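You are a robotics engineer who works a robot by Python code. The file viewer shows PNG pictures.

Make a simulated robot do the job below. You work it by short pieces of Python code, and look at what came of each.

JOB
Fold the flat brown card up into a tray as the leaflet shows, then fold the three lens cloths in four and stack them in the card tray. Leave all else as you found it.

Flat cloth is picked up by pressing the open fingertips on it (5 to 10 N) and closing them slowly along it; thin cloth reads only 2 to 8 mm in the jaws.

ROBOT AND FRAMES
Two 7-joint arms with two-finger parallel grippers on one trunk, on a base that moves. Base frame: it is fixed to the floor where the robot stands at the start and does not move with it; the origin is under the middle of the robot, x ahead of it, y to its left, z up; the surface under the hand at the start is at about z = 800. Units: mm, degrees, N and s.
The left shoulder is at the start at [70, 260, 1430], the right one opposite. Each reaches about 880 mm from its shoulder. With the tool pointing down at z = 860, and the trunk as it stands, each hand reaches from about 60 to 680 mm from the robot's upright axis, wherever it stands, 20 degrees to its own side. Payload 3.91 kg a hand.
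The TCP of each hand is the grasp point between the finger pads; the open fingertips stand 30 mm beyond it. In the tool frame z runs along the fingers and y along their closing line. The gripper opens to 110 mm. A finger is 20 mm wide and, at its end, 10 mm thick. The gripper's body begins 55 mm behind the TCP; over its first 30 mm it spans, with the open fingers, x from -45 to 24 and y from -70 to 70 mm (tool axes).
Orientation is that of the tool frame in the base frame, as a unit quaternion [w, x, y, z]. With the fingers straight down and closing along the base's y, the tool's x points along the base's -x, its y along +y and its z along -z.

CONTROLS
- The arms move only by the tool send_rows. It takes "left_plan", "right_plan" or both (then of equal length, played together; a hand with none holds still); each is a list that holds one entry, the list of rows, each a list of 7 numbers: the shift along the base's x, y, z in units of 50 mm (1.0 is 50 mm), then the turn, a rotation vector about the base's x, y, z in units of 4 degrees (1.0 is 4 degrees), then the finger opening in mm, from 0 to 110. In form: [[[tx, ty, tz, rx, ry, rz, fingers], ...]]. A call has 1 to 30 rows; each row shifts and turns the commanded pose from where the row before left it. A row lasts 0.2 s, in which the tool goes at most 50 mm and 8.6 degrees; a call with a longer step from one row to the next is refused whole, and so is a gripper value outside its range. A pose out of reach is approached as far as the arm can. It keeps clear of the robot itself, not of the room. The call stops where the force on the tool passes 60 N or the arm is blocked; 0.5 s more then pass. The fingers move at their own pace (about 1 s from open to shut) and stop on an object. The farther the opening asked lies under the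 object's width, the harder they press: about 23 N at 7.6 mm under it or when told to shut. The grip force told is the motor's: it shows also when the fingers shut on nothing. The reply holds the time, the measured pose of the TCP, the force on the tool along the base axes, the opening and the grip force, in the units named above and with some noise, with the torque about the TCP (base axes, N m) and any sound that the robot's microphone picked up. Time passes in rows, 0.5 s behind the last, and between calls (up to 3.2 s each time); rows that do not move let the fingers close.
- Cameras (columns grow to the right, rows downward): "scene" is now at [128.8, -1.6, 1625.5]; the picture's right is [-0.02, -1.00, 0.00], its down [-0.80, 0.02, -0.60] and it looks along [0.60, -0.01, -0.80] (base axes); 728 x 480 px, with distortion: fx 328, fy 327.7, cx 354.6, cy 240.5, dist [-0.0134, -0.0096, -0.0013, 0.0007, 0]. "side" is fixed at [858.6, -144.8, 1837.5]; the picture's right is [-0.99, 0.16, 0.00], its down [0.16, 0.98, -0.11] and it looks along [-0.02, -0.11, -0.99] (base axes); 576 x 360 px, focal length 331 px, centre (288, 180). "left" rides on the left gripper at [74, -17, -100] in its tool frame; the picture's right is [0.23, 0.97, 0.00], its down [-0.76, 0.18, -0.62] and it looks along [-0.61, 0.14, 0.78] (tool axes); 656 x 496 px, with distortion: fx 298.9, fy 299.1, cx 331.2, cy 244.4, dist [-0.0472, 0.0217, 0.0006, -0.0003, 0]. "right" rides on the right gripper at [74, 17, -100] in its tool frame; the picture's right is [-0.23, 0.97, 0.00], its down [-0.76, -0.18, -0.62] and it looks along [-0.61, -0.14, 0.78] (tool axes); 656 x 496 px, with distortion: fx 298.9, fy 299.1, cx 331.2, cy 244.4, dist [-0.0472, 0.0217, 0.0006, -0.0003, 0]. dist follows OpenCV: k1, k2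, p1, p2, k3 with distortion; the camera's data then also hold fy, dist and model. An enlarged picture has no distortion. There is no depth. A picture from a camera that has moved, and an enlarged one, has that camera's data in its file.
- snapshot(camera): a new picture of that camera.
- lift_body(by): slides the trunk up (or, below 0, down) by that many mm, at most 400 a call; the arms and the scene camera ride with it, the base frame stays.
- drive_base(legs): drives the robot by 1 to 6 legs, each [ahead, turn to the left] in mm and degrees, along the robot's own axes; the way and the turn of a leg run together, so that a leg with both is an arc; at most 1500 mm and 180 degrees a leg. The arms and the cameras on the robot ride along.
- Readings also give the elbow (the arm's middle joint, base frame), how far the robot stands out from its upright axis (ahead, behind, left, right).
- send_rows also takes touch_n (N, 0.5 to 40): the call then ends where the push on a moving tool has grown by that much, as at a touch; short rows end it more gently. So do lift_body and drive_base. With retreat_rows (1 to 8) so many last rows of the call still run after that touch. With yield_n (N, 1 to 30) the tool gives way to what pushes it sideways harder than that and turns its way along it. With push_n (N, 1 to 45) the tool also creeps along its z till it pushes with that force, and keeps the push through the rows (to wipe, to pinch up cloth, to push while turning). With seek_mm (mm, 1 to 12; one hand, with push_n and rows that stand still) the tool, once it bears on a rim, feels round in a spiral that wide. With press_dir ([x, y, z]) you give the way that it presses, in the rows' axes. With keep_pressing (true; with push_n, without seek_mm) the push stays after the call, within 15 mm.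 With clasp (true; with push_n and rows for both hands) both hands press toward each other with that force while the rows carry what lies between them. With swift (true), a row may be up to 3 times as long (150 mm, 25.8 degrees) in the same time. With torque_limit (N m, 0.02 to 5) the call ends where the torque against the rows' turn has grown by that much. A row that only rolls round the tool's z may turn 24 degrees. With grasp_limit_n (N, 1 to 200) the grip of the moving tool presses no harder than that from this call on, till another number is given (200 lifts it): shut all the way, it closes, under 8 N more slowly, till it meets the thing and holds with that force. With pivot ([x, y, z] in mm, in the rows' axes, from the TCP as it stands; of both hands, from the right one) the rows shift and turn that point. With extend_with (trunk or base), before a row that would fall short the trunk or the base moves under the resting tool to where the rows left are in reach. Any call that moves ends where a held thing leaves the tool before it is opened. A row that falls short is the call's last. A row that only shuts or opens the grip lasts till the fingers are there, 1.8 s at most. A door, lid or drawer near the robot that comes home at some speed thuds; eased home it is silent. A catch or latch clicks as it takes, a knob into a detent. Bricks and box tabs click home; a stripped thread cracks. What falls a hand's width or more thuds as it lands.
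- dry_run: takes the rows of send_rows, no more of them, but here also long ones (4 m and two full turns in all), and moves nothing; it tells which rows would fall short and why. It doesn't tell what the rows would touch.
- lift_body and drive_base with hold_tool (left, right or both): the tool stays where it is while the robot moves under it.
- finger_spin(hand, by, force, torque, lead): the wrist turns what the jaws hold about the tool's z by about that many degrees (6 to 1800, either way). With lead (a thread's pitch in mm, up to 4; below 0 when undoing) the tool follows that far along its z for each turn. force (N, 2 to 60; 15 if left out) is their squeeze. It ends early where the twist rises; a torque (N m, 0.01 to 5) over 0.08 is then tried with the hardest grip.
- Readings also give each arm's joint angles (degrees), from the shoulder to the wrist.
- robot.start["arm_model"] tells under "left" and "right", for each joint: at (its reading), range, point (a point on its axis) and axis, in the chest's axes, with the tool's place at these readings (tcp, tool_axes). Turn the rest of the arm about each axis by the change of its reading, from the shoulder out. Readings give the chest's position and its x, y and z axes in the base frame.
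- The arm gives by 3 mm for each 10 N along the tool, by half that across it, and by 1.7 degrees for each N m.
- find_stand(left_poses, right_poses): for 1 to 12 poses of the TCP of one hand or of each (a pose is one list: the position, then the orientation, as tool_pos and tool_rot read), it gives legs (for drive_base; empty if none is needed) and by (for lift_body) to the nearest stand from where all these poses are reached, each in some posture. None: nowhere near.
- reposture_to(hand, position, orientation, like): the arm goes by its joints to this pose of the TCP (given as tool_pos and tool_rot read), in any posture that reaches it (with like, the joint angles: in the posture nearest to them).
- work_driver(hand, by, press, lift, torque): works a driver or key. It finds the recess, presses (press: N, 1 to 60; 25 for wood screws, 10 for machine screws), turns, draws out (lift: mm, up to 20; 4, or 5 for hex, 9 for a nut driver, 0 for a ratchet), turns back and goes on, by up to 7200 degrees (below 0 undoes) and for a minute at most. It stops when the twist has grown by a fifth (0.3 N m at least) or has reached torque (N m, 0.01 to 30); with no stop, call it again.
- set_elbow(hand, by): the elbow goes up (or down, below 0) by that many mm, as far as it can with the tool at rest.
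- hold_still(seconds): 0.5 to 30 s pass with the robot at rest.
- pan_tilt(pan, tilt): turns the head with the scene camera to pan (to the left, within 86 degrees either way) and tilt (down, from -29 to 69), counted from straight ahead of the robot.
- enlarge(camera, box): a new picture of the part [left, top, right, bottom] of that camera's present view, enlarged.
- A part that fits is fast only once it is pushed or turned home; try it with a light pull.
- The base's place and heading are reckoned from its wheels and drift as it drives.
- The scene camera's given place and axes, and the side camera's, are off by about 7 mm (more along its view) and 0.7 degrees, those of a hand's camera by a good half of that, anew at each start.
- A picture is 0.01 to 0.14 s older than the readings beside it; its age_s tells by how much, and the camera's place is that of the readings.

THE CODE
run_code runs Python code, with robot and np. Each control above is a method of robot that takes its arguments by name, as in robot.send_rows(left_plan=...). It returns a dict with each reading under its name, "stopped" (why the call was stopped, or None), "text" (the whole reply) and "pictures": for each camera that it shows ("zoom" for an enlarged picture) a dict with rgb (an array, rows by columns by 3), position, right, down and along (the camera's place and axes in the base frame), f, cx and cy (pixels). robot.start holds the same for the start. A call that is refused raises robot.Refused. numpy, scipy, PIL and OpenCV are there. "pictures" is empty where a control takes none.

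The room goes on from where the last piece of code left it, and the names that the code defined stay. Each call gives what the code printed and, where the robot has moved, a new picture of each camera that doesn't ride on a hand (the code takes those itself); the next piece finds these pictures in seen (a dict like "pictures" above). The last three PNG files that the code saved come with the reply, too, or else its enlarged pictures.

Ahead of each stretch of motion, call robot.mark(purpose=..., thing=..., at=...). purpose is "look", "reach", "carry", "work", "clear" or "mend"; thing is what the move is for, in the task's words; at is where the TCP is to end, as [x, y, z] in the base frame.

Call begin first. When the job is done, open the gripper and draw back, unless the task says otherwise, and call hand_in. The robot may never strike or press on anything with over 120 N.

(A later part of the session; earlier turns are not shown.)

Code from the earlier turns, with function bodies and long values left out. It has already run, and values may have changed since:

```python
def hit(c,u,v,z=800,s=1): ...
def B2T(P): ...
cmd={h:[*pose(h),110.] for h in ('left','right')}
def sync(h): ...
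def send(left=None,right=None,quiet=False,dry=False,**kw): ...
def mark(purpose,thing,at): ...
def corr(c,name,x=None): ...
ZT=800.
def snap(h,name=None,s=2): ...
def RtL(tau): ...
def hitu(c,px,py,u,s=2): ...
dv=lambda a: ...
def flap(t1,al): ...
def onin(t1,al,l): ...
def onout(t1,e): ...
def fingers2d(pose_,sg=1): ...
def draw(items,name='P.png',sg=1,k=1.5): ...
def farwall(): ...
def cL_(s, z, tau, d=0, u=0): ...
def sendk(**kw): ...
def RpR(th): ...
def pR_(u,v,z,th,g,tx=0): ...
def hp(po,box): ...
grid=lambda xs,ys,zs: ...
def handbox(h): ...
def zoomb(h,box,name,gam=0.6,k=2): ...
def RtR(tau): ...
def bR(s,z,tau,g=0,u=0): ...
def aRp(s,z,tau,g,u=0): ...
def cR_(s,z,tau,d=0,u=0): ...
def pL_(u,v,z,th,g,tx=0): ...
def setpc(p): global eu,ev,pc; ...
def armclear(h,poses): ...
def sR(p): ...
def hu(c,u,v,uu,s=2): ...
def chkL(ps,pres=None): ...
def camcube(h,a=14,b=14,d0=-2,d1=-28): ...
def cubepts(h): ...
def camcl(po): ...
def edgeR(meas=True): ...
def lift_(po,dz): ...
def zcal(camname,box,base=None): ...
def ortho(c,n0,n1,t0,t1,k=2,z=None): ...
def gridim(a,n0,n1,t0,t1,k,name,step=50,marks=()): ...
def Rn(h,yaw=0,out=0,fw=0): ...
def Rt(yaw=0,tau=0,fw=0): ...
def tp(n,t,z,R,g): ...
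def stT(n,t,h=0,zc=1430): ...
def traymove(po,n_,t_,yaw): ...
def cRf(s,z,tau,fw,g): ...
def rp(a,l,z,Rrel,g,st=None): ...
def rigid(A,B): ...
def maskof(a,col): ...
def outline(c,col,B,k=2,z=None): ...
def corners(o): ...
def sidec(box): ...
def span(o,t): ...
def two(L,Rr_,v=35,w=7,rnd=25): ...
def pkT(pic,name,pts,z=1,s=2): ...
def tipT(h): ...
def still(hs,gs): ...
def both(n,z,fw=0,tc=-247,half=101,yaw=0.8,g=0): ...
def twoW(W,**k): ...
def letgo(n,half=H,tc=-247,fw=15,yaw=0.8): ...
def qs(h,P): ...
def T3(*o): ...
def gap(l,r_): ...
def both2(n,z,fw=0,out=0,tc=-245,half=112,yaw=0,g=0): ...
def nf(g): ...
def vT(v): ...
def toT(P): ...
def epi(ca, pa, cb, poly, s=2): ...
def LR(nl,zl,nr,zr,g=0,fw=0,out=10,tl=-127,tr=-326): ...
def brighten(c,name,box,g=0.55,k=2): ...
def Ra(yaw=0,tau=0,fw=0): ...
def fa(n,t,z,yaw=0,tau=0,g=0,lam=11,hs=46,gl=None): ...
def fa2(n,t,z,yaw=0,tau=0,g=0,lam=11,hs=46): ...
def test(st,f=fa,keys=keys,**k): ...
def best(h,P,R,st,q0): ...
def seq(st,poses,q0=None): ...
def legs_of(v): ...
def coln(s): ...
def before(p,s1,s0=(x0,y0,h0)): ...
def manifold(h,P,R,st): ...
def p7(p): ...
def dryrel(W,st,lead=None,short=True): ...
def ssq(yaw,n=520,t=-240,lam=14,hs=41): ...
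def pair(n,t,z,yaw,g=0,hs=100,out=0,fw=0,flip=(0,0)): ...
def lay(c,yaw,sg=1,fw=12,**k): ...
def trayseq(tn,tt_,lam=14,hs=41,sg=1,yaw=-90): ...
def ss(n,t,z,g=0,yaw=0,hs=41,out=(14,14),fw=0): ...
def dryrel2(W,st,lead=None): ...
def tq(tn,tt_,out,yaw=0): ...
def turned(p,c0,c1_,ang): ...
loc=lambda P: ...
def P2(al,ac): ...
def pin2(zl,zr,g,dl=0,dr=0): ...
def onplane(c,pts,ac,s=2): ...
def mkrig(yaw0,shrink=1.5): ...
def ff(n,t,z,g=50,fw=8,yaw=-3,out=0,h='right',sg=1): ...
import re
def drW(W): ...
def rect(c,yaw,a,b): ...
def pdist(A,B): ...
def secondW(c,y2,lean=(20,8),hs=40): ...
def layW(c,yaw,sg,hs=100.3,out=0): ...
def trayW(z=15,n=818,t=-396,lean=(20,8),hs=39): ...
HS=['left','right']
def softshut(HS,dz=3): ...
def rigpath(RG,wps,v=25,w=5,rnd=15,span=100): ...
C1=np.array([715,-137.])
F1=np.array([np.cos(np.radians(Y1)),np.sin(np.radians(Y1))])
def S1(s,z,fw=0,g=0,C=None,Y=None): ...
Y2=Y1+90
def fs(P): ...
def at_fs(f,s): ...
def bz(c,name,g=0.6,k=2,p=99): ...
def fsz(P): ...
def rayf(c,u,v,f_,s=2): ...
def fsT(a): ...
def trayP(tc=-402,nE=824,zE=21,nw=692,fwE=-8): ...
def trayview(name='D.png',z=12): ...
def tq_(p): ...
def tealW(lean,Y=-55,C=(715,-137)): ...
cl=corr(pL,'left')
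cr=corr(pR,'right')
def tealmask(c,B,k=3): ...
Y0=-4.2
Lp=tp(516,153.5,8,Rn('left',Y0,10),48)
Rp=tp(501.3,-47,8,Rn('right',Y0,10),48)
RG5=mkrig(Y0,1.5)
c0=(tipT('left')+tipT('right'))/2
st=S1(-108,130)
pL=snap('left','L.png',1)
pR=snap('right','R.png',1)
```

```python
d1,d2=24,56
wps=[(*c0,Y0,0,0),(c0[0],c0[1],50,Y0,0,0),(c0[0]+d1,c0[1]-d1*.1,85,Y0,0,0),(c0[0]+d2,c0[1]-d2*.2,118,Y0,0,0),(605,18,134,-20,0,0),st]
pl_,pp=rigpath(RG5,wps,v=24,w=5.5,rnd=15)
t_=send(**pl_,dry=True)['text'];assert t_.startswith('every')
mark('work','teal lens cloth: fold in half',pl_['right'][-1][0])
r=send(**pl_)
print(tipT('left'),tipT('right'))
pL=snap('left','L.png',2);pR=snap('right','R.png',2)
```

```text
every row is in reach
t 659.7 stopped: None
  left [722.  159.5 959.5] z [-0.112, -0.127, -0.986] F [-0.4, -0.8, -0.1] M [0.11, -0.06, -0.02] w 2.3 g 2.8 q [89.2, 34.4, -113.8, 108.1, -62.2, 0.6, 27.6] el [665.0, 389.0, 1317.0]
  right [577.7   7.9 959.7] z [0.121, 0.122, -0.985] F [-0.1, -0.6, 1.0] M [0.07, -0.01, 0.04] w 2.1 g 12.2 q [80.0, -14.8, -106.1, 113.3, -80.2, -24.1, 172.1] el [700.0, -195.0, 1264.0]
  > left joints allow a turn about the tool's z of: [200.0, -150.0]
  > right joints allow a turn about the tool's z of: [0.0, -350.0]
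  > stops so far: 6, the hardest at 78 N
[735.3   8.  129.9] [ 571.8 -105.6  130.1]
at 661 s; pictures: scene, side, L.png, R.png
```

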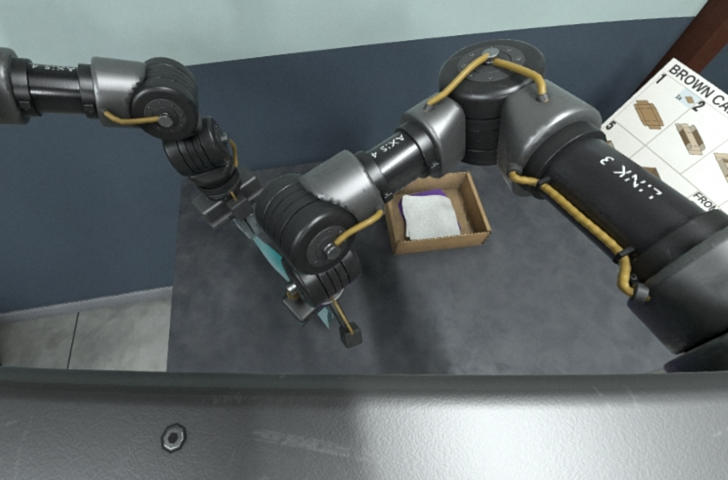

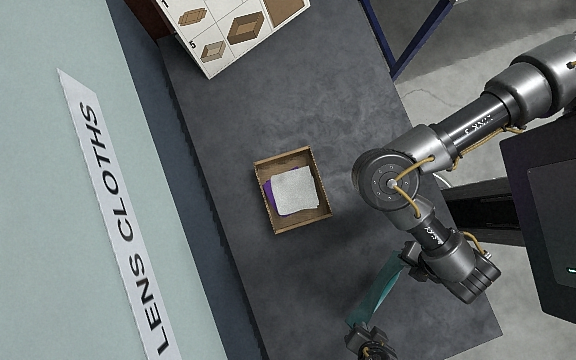

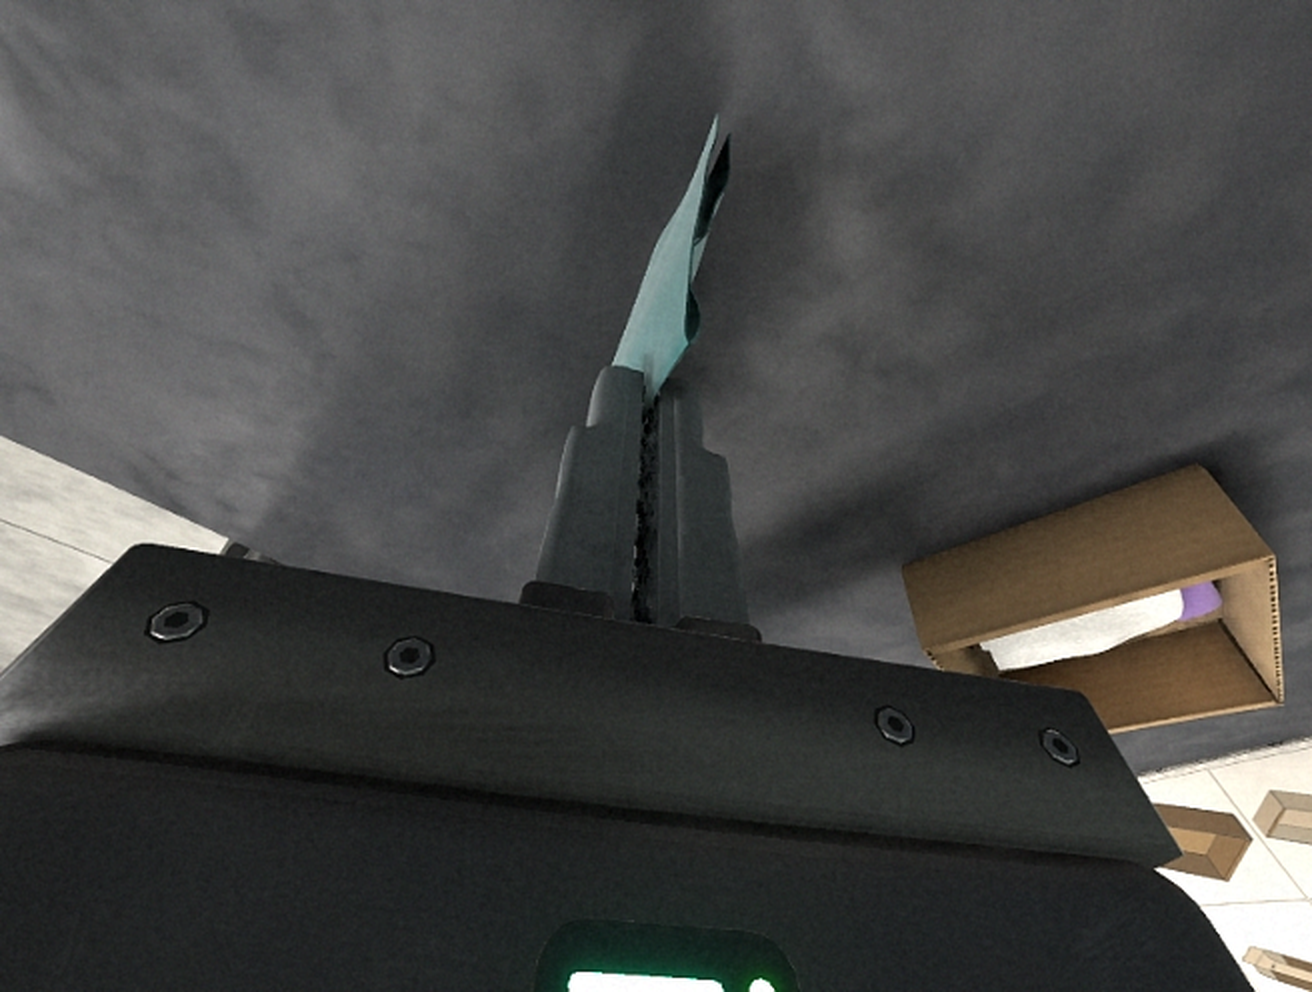

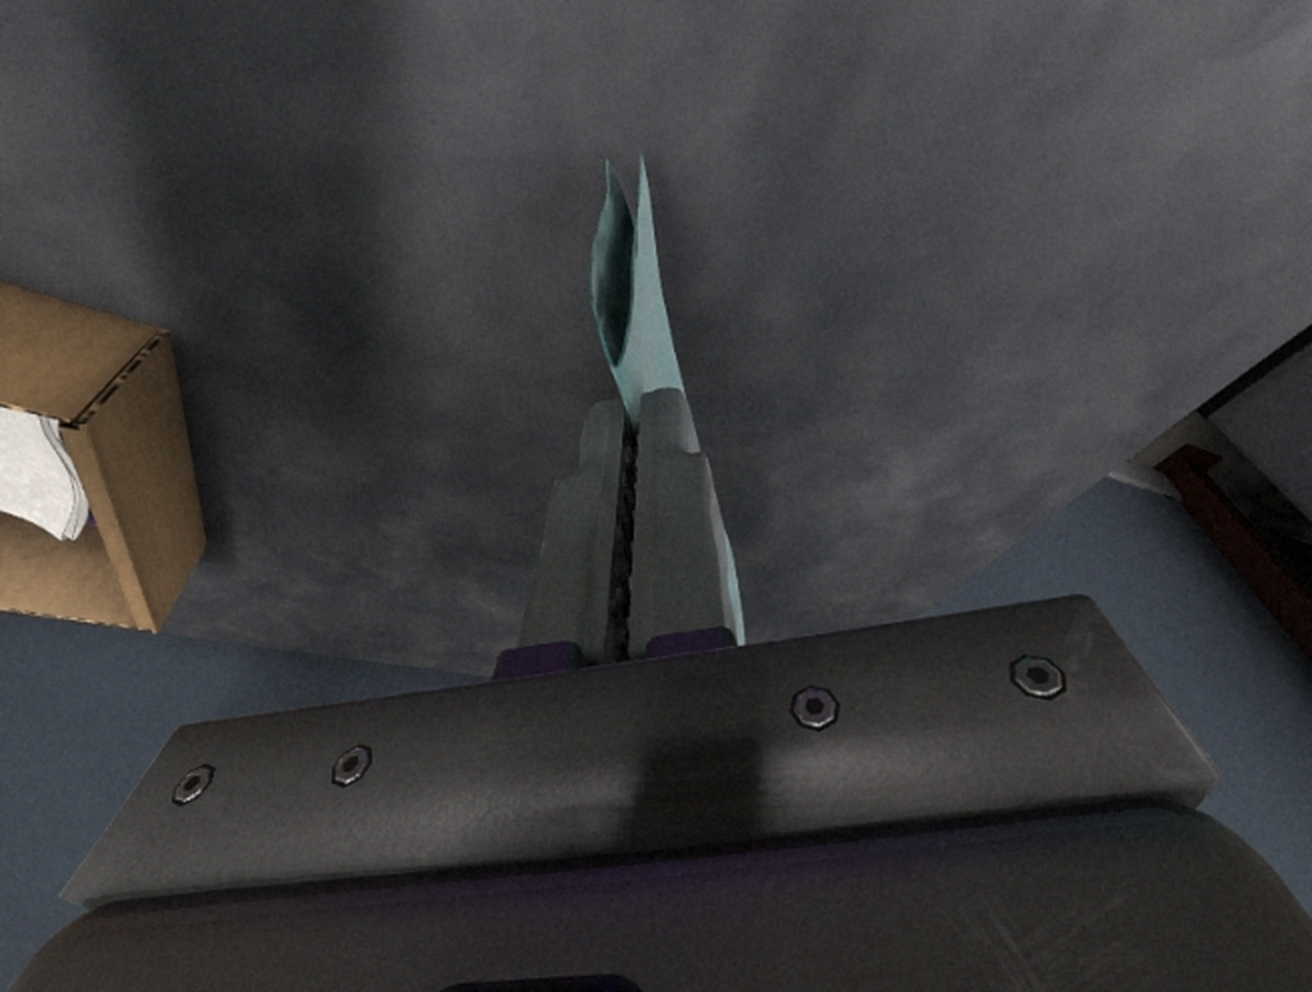

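```python
wps=[st,S1(-80,112),S1(-10,56,3),S1(22,25,5),S1(43,8,5)]
pl_,pp=rigpath(RG5,wps,v=16,w=5.5,rnd=10)
t_=send(**pl_,dry=True)['text'];assert t_.startswith('every')
mark('work','teal lens cloth: lay it folded in half',pl_['right'][-1][0])
r=send(**pl_)
print(tipT('left'),tipT('right'))
pL=snap('left','L.png',2);pR=snap('right','R.png',2)
```

```text
every row is in reach
t 663.8 stopped: None
  left [833.2  54.3 837.2] z [-0.174, -0.065, -0.983] F [-0.4, -0.6, 0.1] M [0.06, -0.02, 0.01] w 2.3 g 2.7 q [75.6, 1.2, -121.6, 48.9, -59.4, 18.8, 9.7] el [704.0, 181.0, 1223.0]
  right [689.2 -98.6 837.7] z [0.06, 0.184, -0.981] F [0.1, 0.0, 1.1] M [0.01, 0.0, 0.03] w 2.1 g 11.1 q [72.7, 9.4, -117.3, 97.7, -50.5, -23.5, 127.6] el [708.0, -355.0, 1208.0]
  > left joints allow a turn about the tool's z of: [200.0, -200.0]
  > right joints allow a turn about the tool's z of: [50.0, -310.0]
  > stops so far: 6, the hardest at 78 N
[ 821.6 -115.2    7.7] [ 658.2 -230.1    8.3]
at 664 s; pictures: scene, side, L.png, R.png
```

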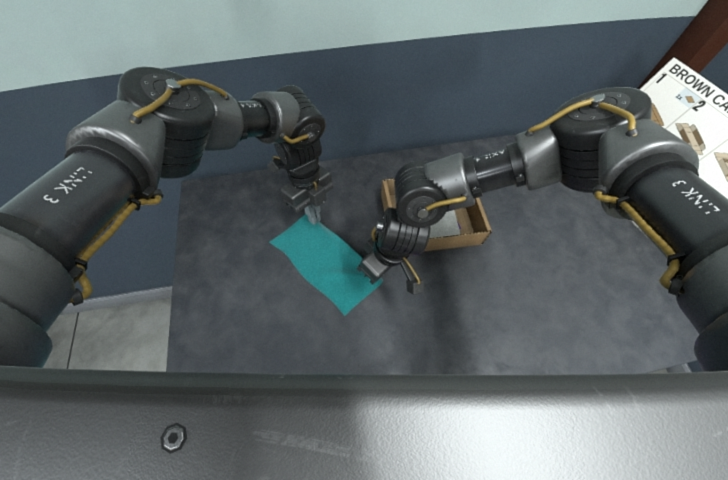

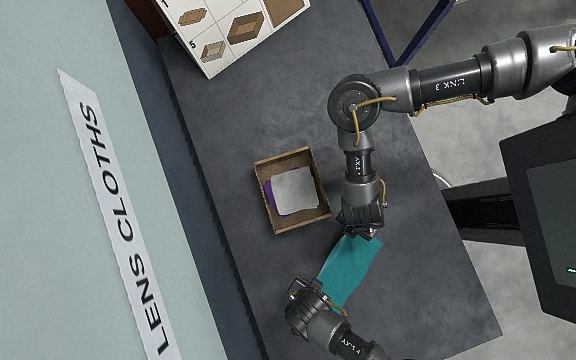

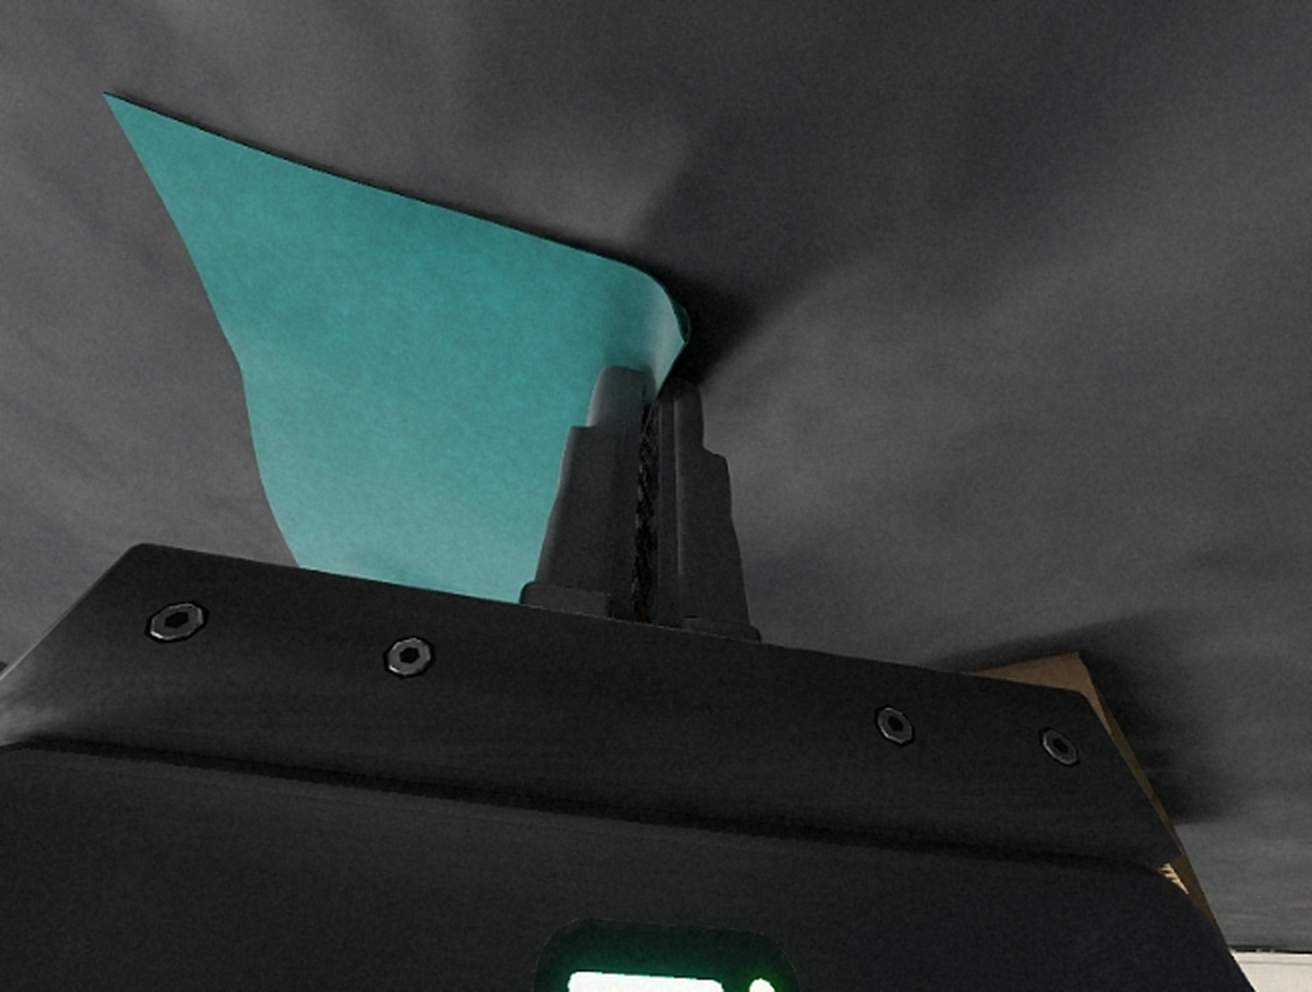

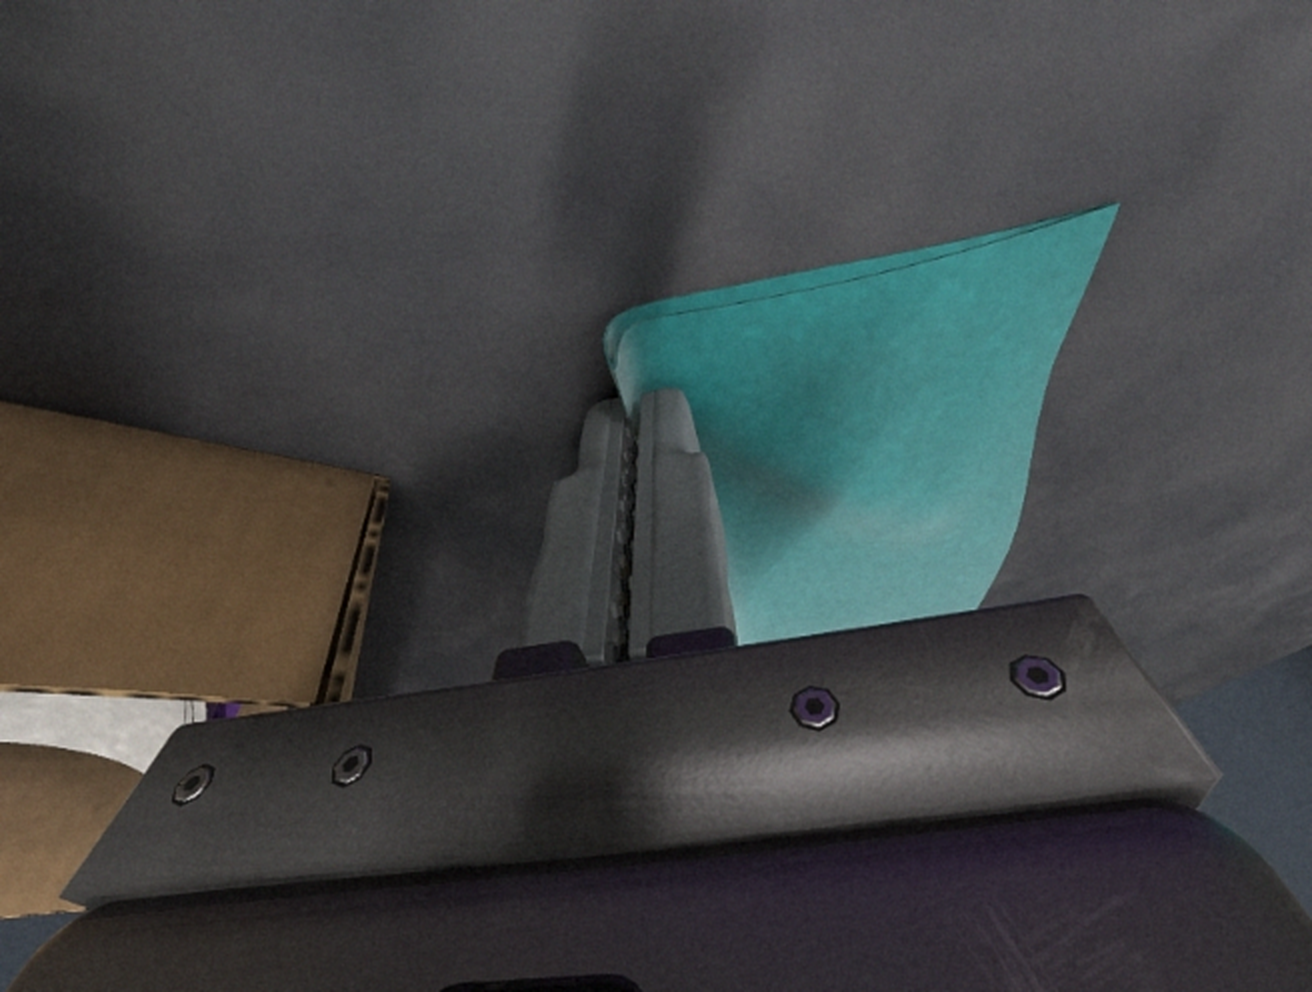

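```python
cl=corr(pL,'left');cr=corr(pR,'right')
eL=fs(B2T(hit(cl,103,92,ZT+2,2)));eR=fs(B2T(hit(cr,1119,203,ZT+2,2)));print(eL,eR,fs(B2T(hit(cl,600,255,ZT+3,2))),fs(B2T(hit(cr,700,292,ZT+3,2))))
rel=[RG5(*S1(*a)) for a in ((47,8,5,12),(53,8,5,24),(53,8,5,24),(56,21,4,26),(55,45,2,32))]
sm=(eL[1]+eR[1])/2-2.3
Wm=[pair(*(C1+40*F1),62,-42,40,99,(11,10)),pair(*(C1+15*F1),66,-15,48,86,(14,9)),pair(*(C1+3*F1),60,12,48,64,(17,8)),pair(*at_fs(-4,sm),30,Y2,48,43,(20,8))]
sv={h:list(cmd[h]) for h in HS}
cmd['left'],cmd['right']=list(rel[-1][0]),list(rel[-1][1]);p2=twoW(Wm,v=30,w=7.5,rnd=25);cmd.update({h:list(sv[h]) for h in HS})
pl_=dict(left=[w[0] for w in rel]+p2['left'],right=[w[1] for w in rel]+p2['right'])
print(min(gap(a,b) for a,b in zip(pl_['left'],pl_['right'])))
t_=send(**pl_,dry=True)['text'];assert t_.startswith('every')
mark('clear','teal lens cloth',rel[-1][1][0])
r=send(left=[w[0] for w in rel],right=[w[1] for w in rel],quiet=True)
mark('reach','teal lens cloth: middle of the strip',Wm[-1][1][0])
r=send(**p2)
print(fs(tipT('left')),fs(tipT('right')))
pL=snap('left','L.png',2);pR=snap('right','R.png',2)
```

```text
[-73.1, 136.1] [-69.5, -123.4] [25.8, 132.3] [22.6, -129.3]
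36
every row is in reach
t 668.8 stopped: None
  left [689.9  51.3 859.2] z [0.243, -0.235, -0.941] F [-0.4, -0.3, -0.1] M [0.03, -0.06, 0.01] w 48.3 g 0.1 q [61.7, 28.6, -100.9, 111.3, -53.9, -41.9, 113.1] el [640.0, 353.0, 1165.0]
  right [763.3 -17.  859.7] z [-0.102, 0.094, -0.99] F [0.2, -0.5, 1.1] M [0.06, -0.01, 0.02] w 48.1 g 0.0 q [80.2, -11.0, -125.6, 65.1, -50.7, 11.0, 36.0] el [707.0, -224.0, 1254.0]
  > left joints allow a turn about the tool's z of: [300.0, -60.0]
  > right joints allow a turn about the tool's z of: [160.0, -220.0]
  > stops so far: 6, the hardest at 78 N
[-46.2, 4.1] [39.8, 5.0]
at 669 s; pictures: scene, side, L.png, R.png
```

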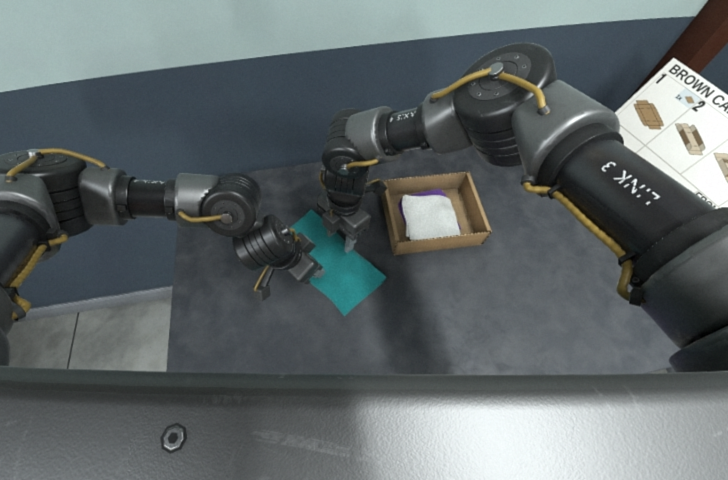

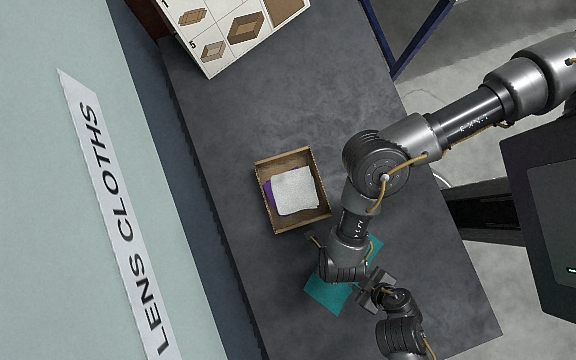

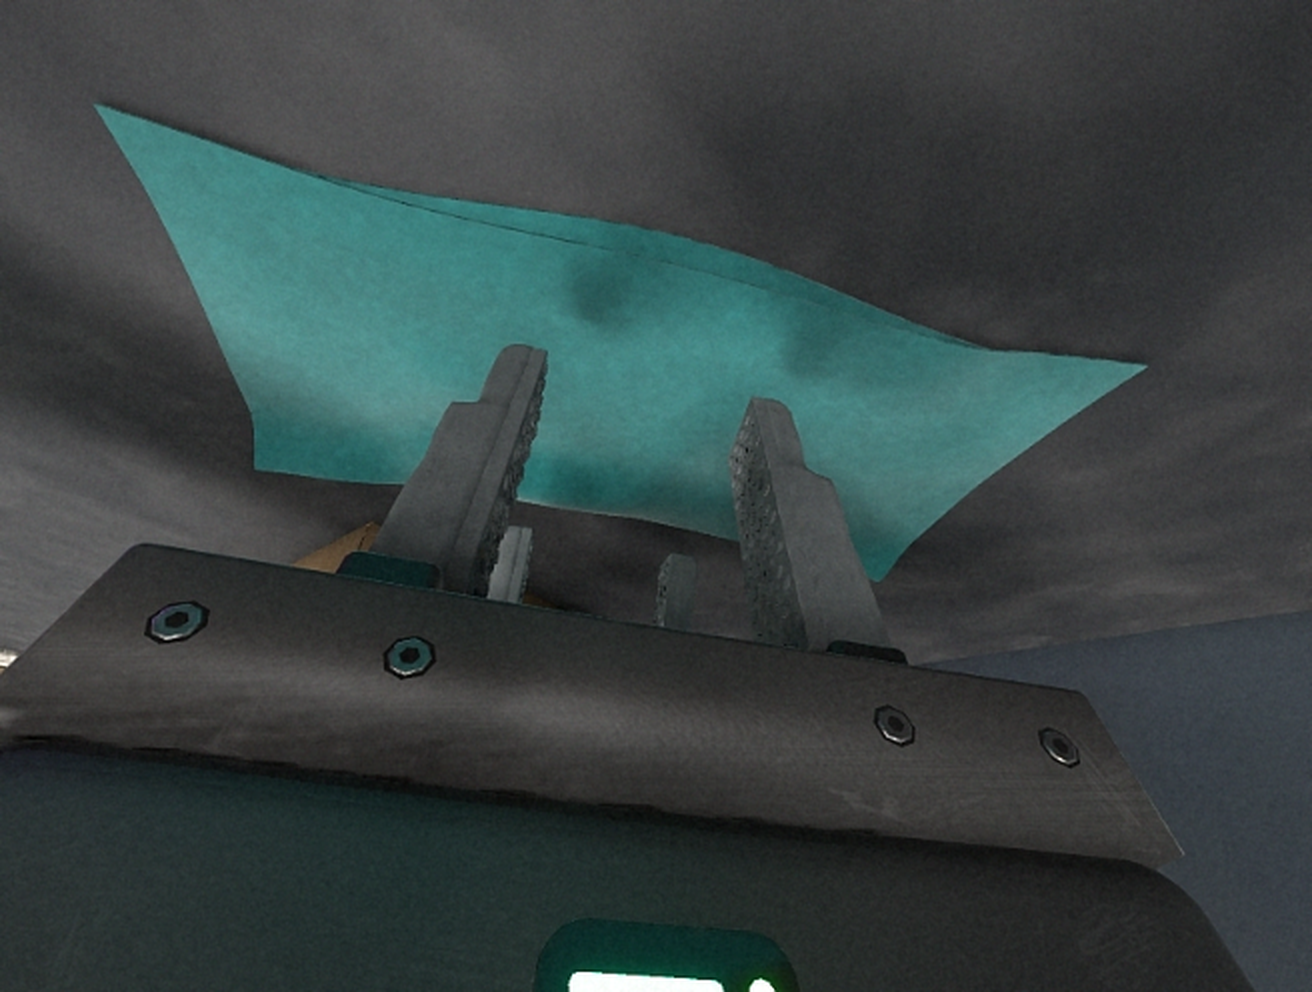

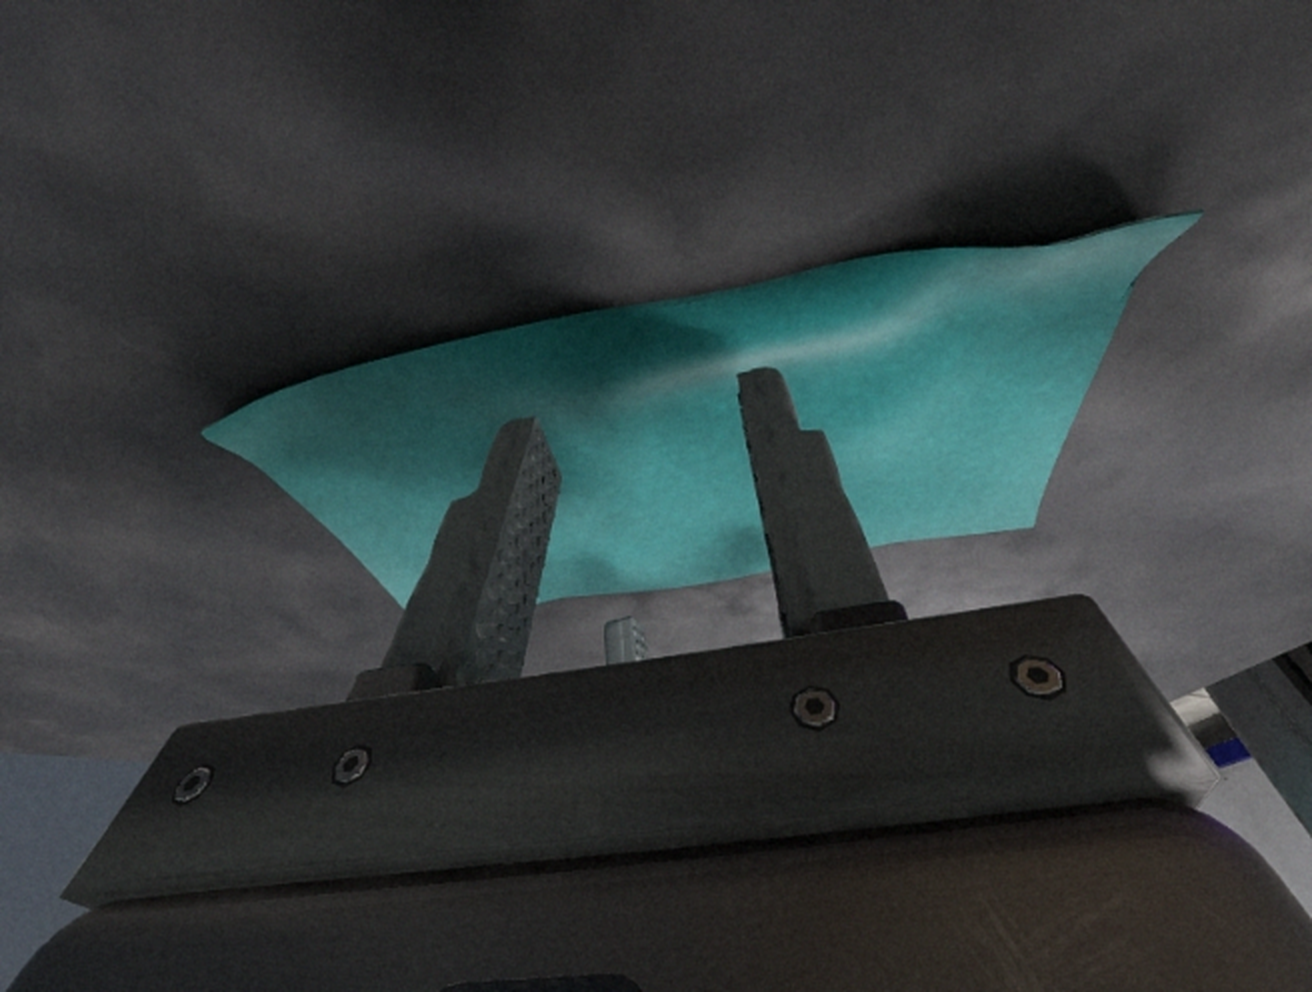

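```python
cl=corr(pL,'left');cr=corr(pR,'right')
l1,l2=fs(B2T(hit(cl,94,103,ZT+2,2))),fs(B2T(hit(cl,1148,367,ZT+2,2)));um=fs(B2T(hit(cl,640,255,ZT+2,2)))
a=T3((cl,255,469,2),(cr,1203,211,2));b=T3((cl,879,581,2),(cr,201,434,2));cm=fs(B2T(hit(cr,630,304,ZT+4,2)))
print(l1,l2,um,fs(a[0]),a,fs(b[0]),b,cm)
sL=(l1[1]+l2[1])/2-0.3;sR=(fs(a[0])[1]+fs(b[0])[1])/2+0.5
Lp=tp(*at_fs(um[0]+20,sL),10,Rn('left',Y2,20),48);Rp=tp(*at_fs(cm[0]-22,sR),8,Rn('right',Y2,8),48);print(gap(Lp,Rp),um[0]+20,sL,cm[0]-22,sR)
assert abs(sL-5)<4 and abs(sR-2)<4 and gap(Lp,Rp)>25
r=send(**two([Lp],[Rp],v=12),quiet=True)
mark('work','teal lens cloth: pinch the second fold',Rp[0]-[0,0,5])
r=send(**still(HS,[48]*6+[44,40,36,32,28,24,20,20,20]),push_n=7,press_dir=[0,0,-1])
print(tipT('left'),tipT('right'))
pL=snap('left','L.png',2);pR=snap('right','R.png',2)
c4=zcal('left',[240,120,420,320]);bz(c4,'Z.png',0.8)
```

```text
[-72.4, -120.7] [-71.8, 136.4] [-66.9, -3.9] [54.9, -127.5] ([642.0, -255.1, 13.6], [0.4, 0.4]) [56.8, 127.5] ([852.0, -110.4, 14.2], [0.1, 0.1]) [58.5, 2.6]
33 -46.900000000000006 7.550000000000002 36.5 0.5
t 681.5 stopped: None
  left [691.3  53.7 833.3] z [0.252, -0.239, -0.938] F [-0.2, -1.2, 7.3] M [0.03, -0.05, 0.04] w 19.6 g 0.7 q [58.4, 29.2, -101.0, 107.4, -48.1, -42.3, 105.7] el [628.0, 356.0, 1147.0]
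  right [758.2 -17.7 833.1] z [-0.1, 0.094, -0.991] F [-0.2, 0.3, 6.7] M [0.02, -0.03, 0.02] w 19.2 g 0.8 q [75.7, -11.2, -123.8, 60.8, -52.2, 8.6, 31.7] el [700.0, -222.0, 1226.0]
  > left joints allow a turn about the tool's z of: [300.0, -80.0]
  > right joints allow a turn about the tool's z of: [190.0, -220.0]
  > stops so far: 6, the hardest at 78 N
[694.  -94.9   5.2] [ 736.8 -166.4    3.4]
at 682 s; pictures: scene, side, L.png, R.png, Z.png
```

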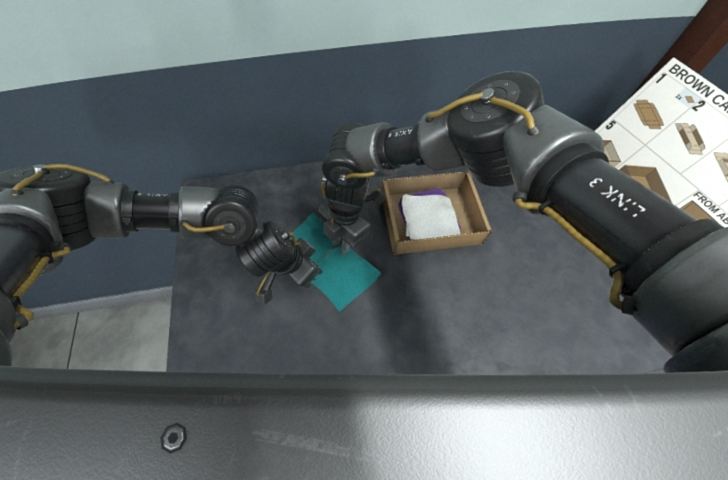

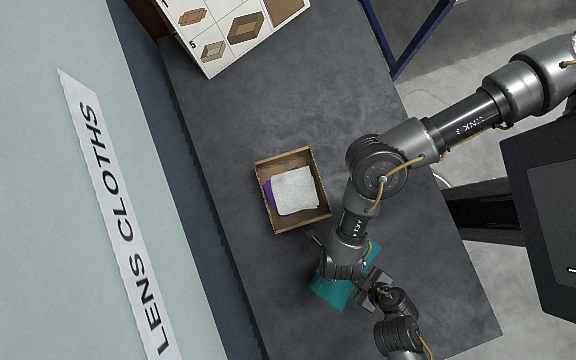

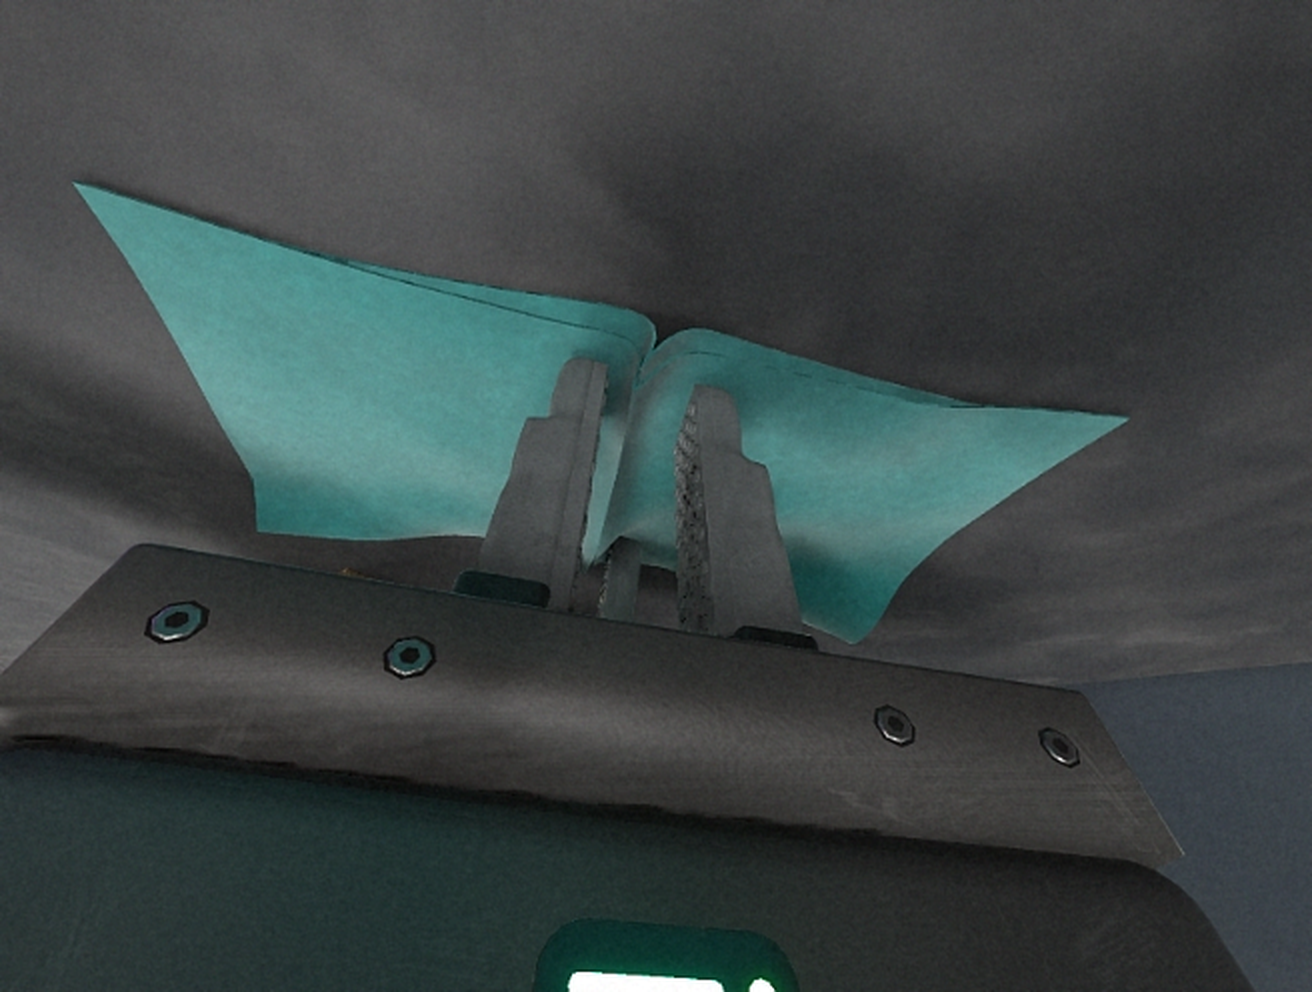

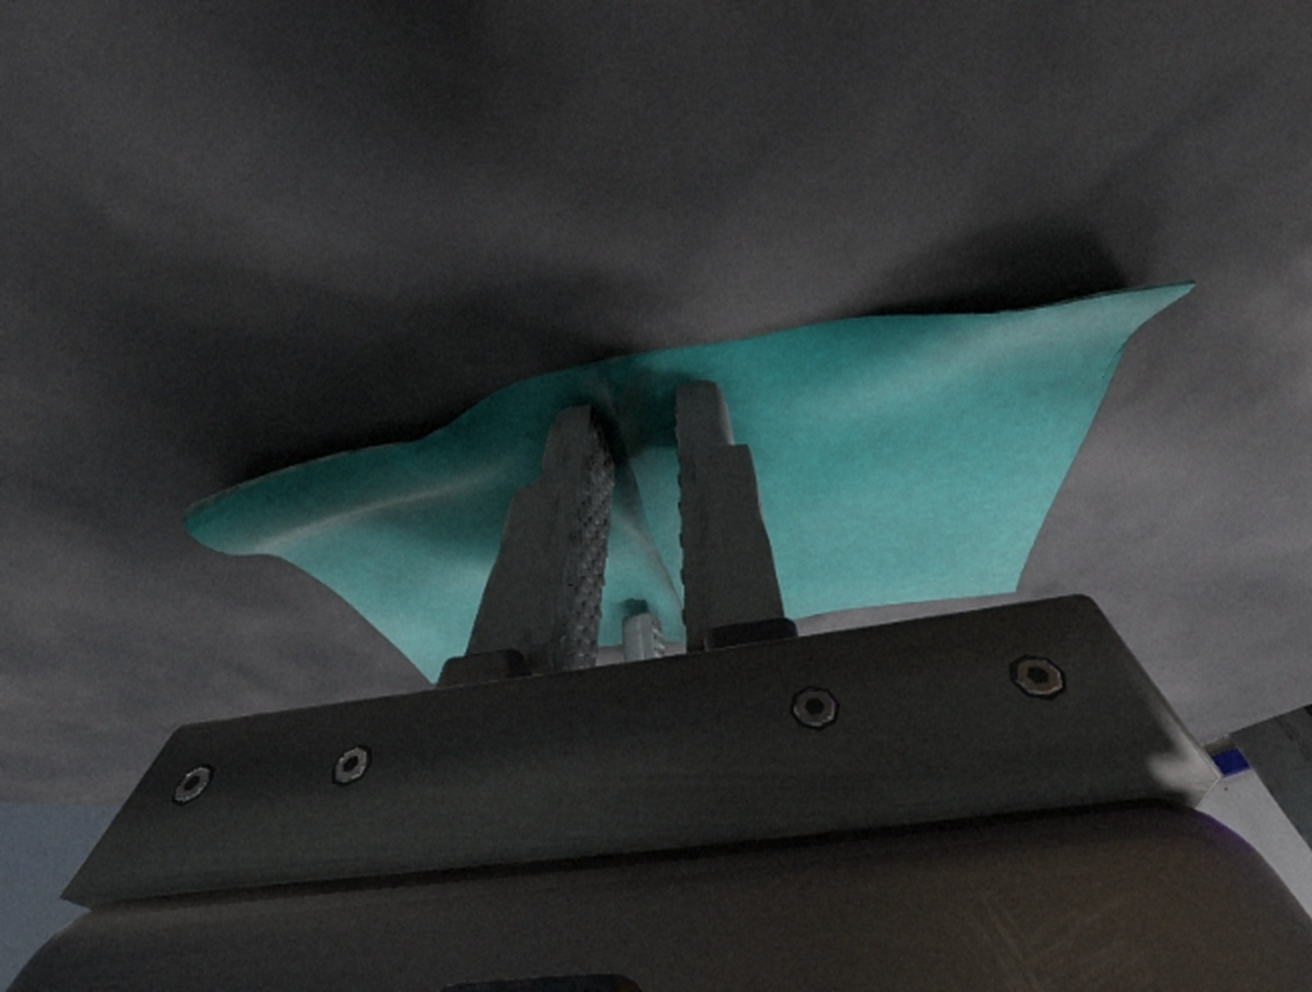

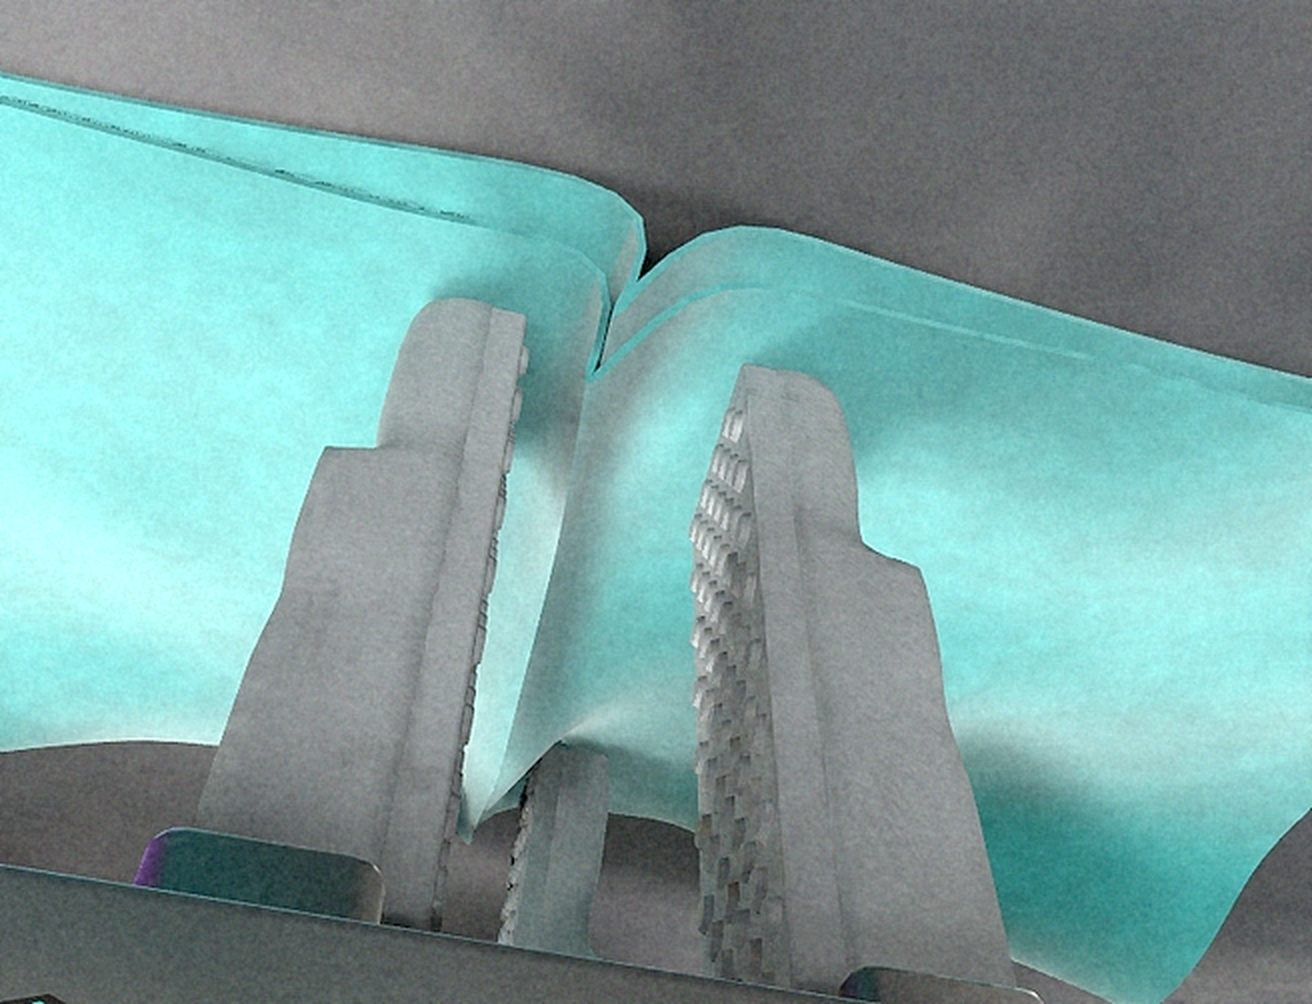

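```python
r=softshut(HS)
for h in HS: sync(h);cmd[h][2]=0.
print(r.keys())
pL=snap('left','L0.png',1);pR=snap('right','R0.png',1)
ws=re.findall(r'opening[^0-9]*([0-9.]+)',r['text']);print(ws)
```

```text
t 689.7 stopped: None
  left [691.4  53.6 833.4] z [0.25, -0.234, -0.94] F [-0.3, -0.4, 3.5] M [0.04, -0.09, 0.02] w 9.7 g 2.4 q [58.5, 28.9, -100.9, 107.4, -48.9, -42.4, 106.3] el [629.0, 355.0, 1147.0]
  right [758.2 -17.8 834. ] z [-0.101, 0.102, -0.99] F [0.0, -0.1, 1.2] M [0.04, 0.0, 0.02] w 2.7 g 3.1 q [75.8, -10.7, -123.5, 61.6, -51.9, 8.2, 31.7] el [701.0, -225.0, 1227.0]
  > left joints allow a turn about the tool's z of: [300.0, -70.0]
  > right joints allow a turn about the tool's z of: [180.0, -220.0]
  > stops so far: 6, the hardest at 78 N
dict_keys(['stopped', 'text', 't', 'left_tool_pos', 'left_tool_rot', 'left_wrist_force', 'left_mean force', 'left_ft_torque', 'left_gripper_width', 'left_grip_force', 'left_joint angles', 'left_elbow', 'right_tool_pos', 'right_tool_rot', 'right_wrist_force', 'right_mean force', 'right_ft_torque', 'right_gripper_width', 'right_grip_force', 'right_joint angles', 'right_elbow', "left joints allow a turn about the tool's z of", "right joints allow a turn about the tool's z of", 'trunk travel left (down, up)', 'robot x, y, heading', 'stands out', 'chest position', 'chest axes', 'head pan, tilt', 'stops so far', 'pictures'])
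[]
at 690 s; pictures: scene, side, L0.png, R0.png
```

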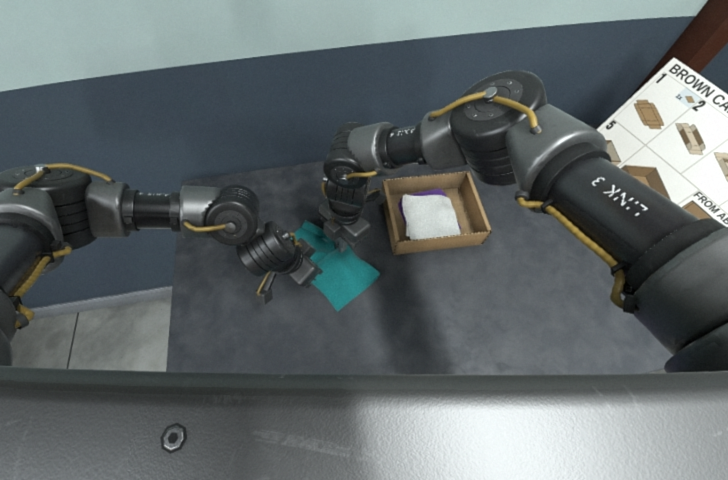

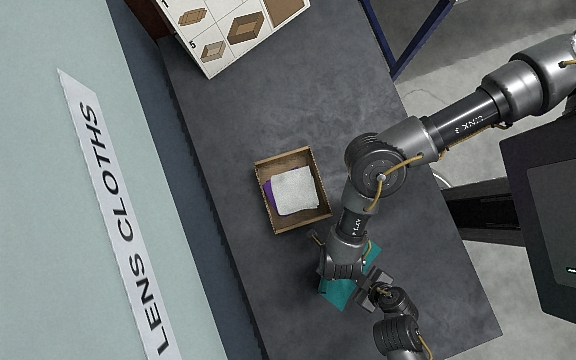

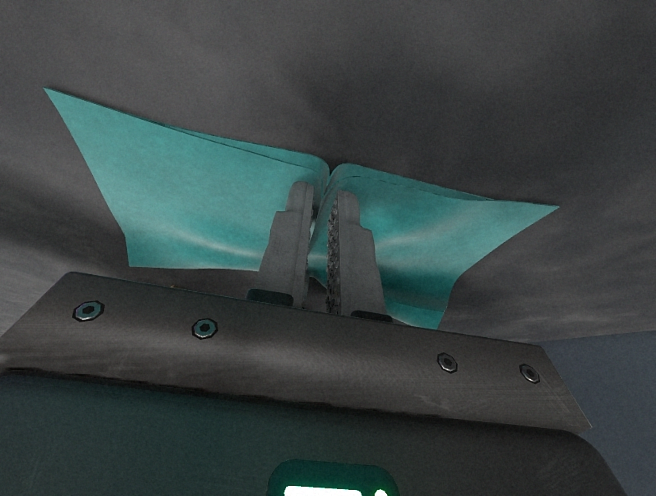

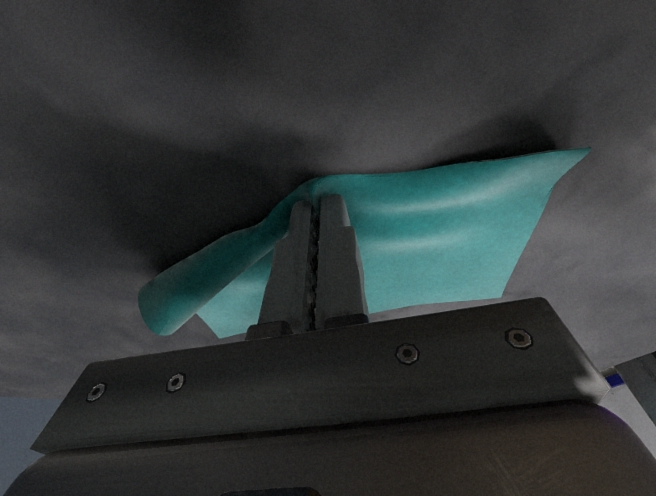

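```python
c3=zcal('right',[120,150,380,350]);bz(c3,'R.png',0.7)
cS=zcal('scene',[285,195,385,285]);bz(cS,'S.png',0.7)
c4=zcal('left',[260,140,480,340]);bz(c4,'L.png',0.8)
```

```text
at 690 s; pictures: R.png, S.png, L.png
```

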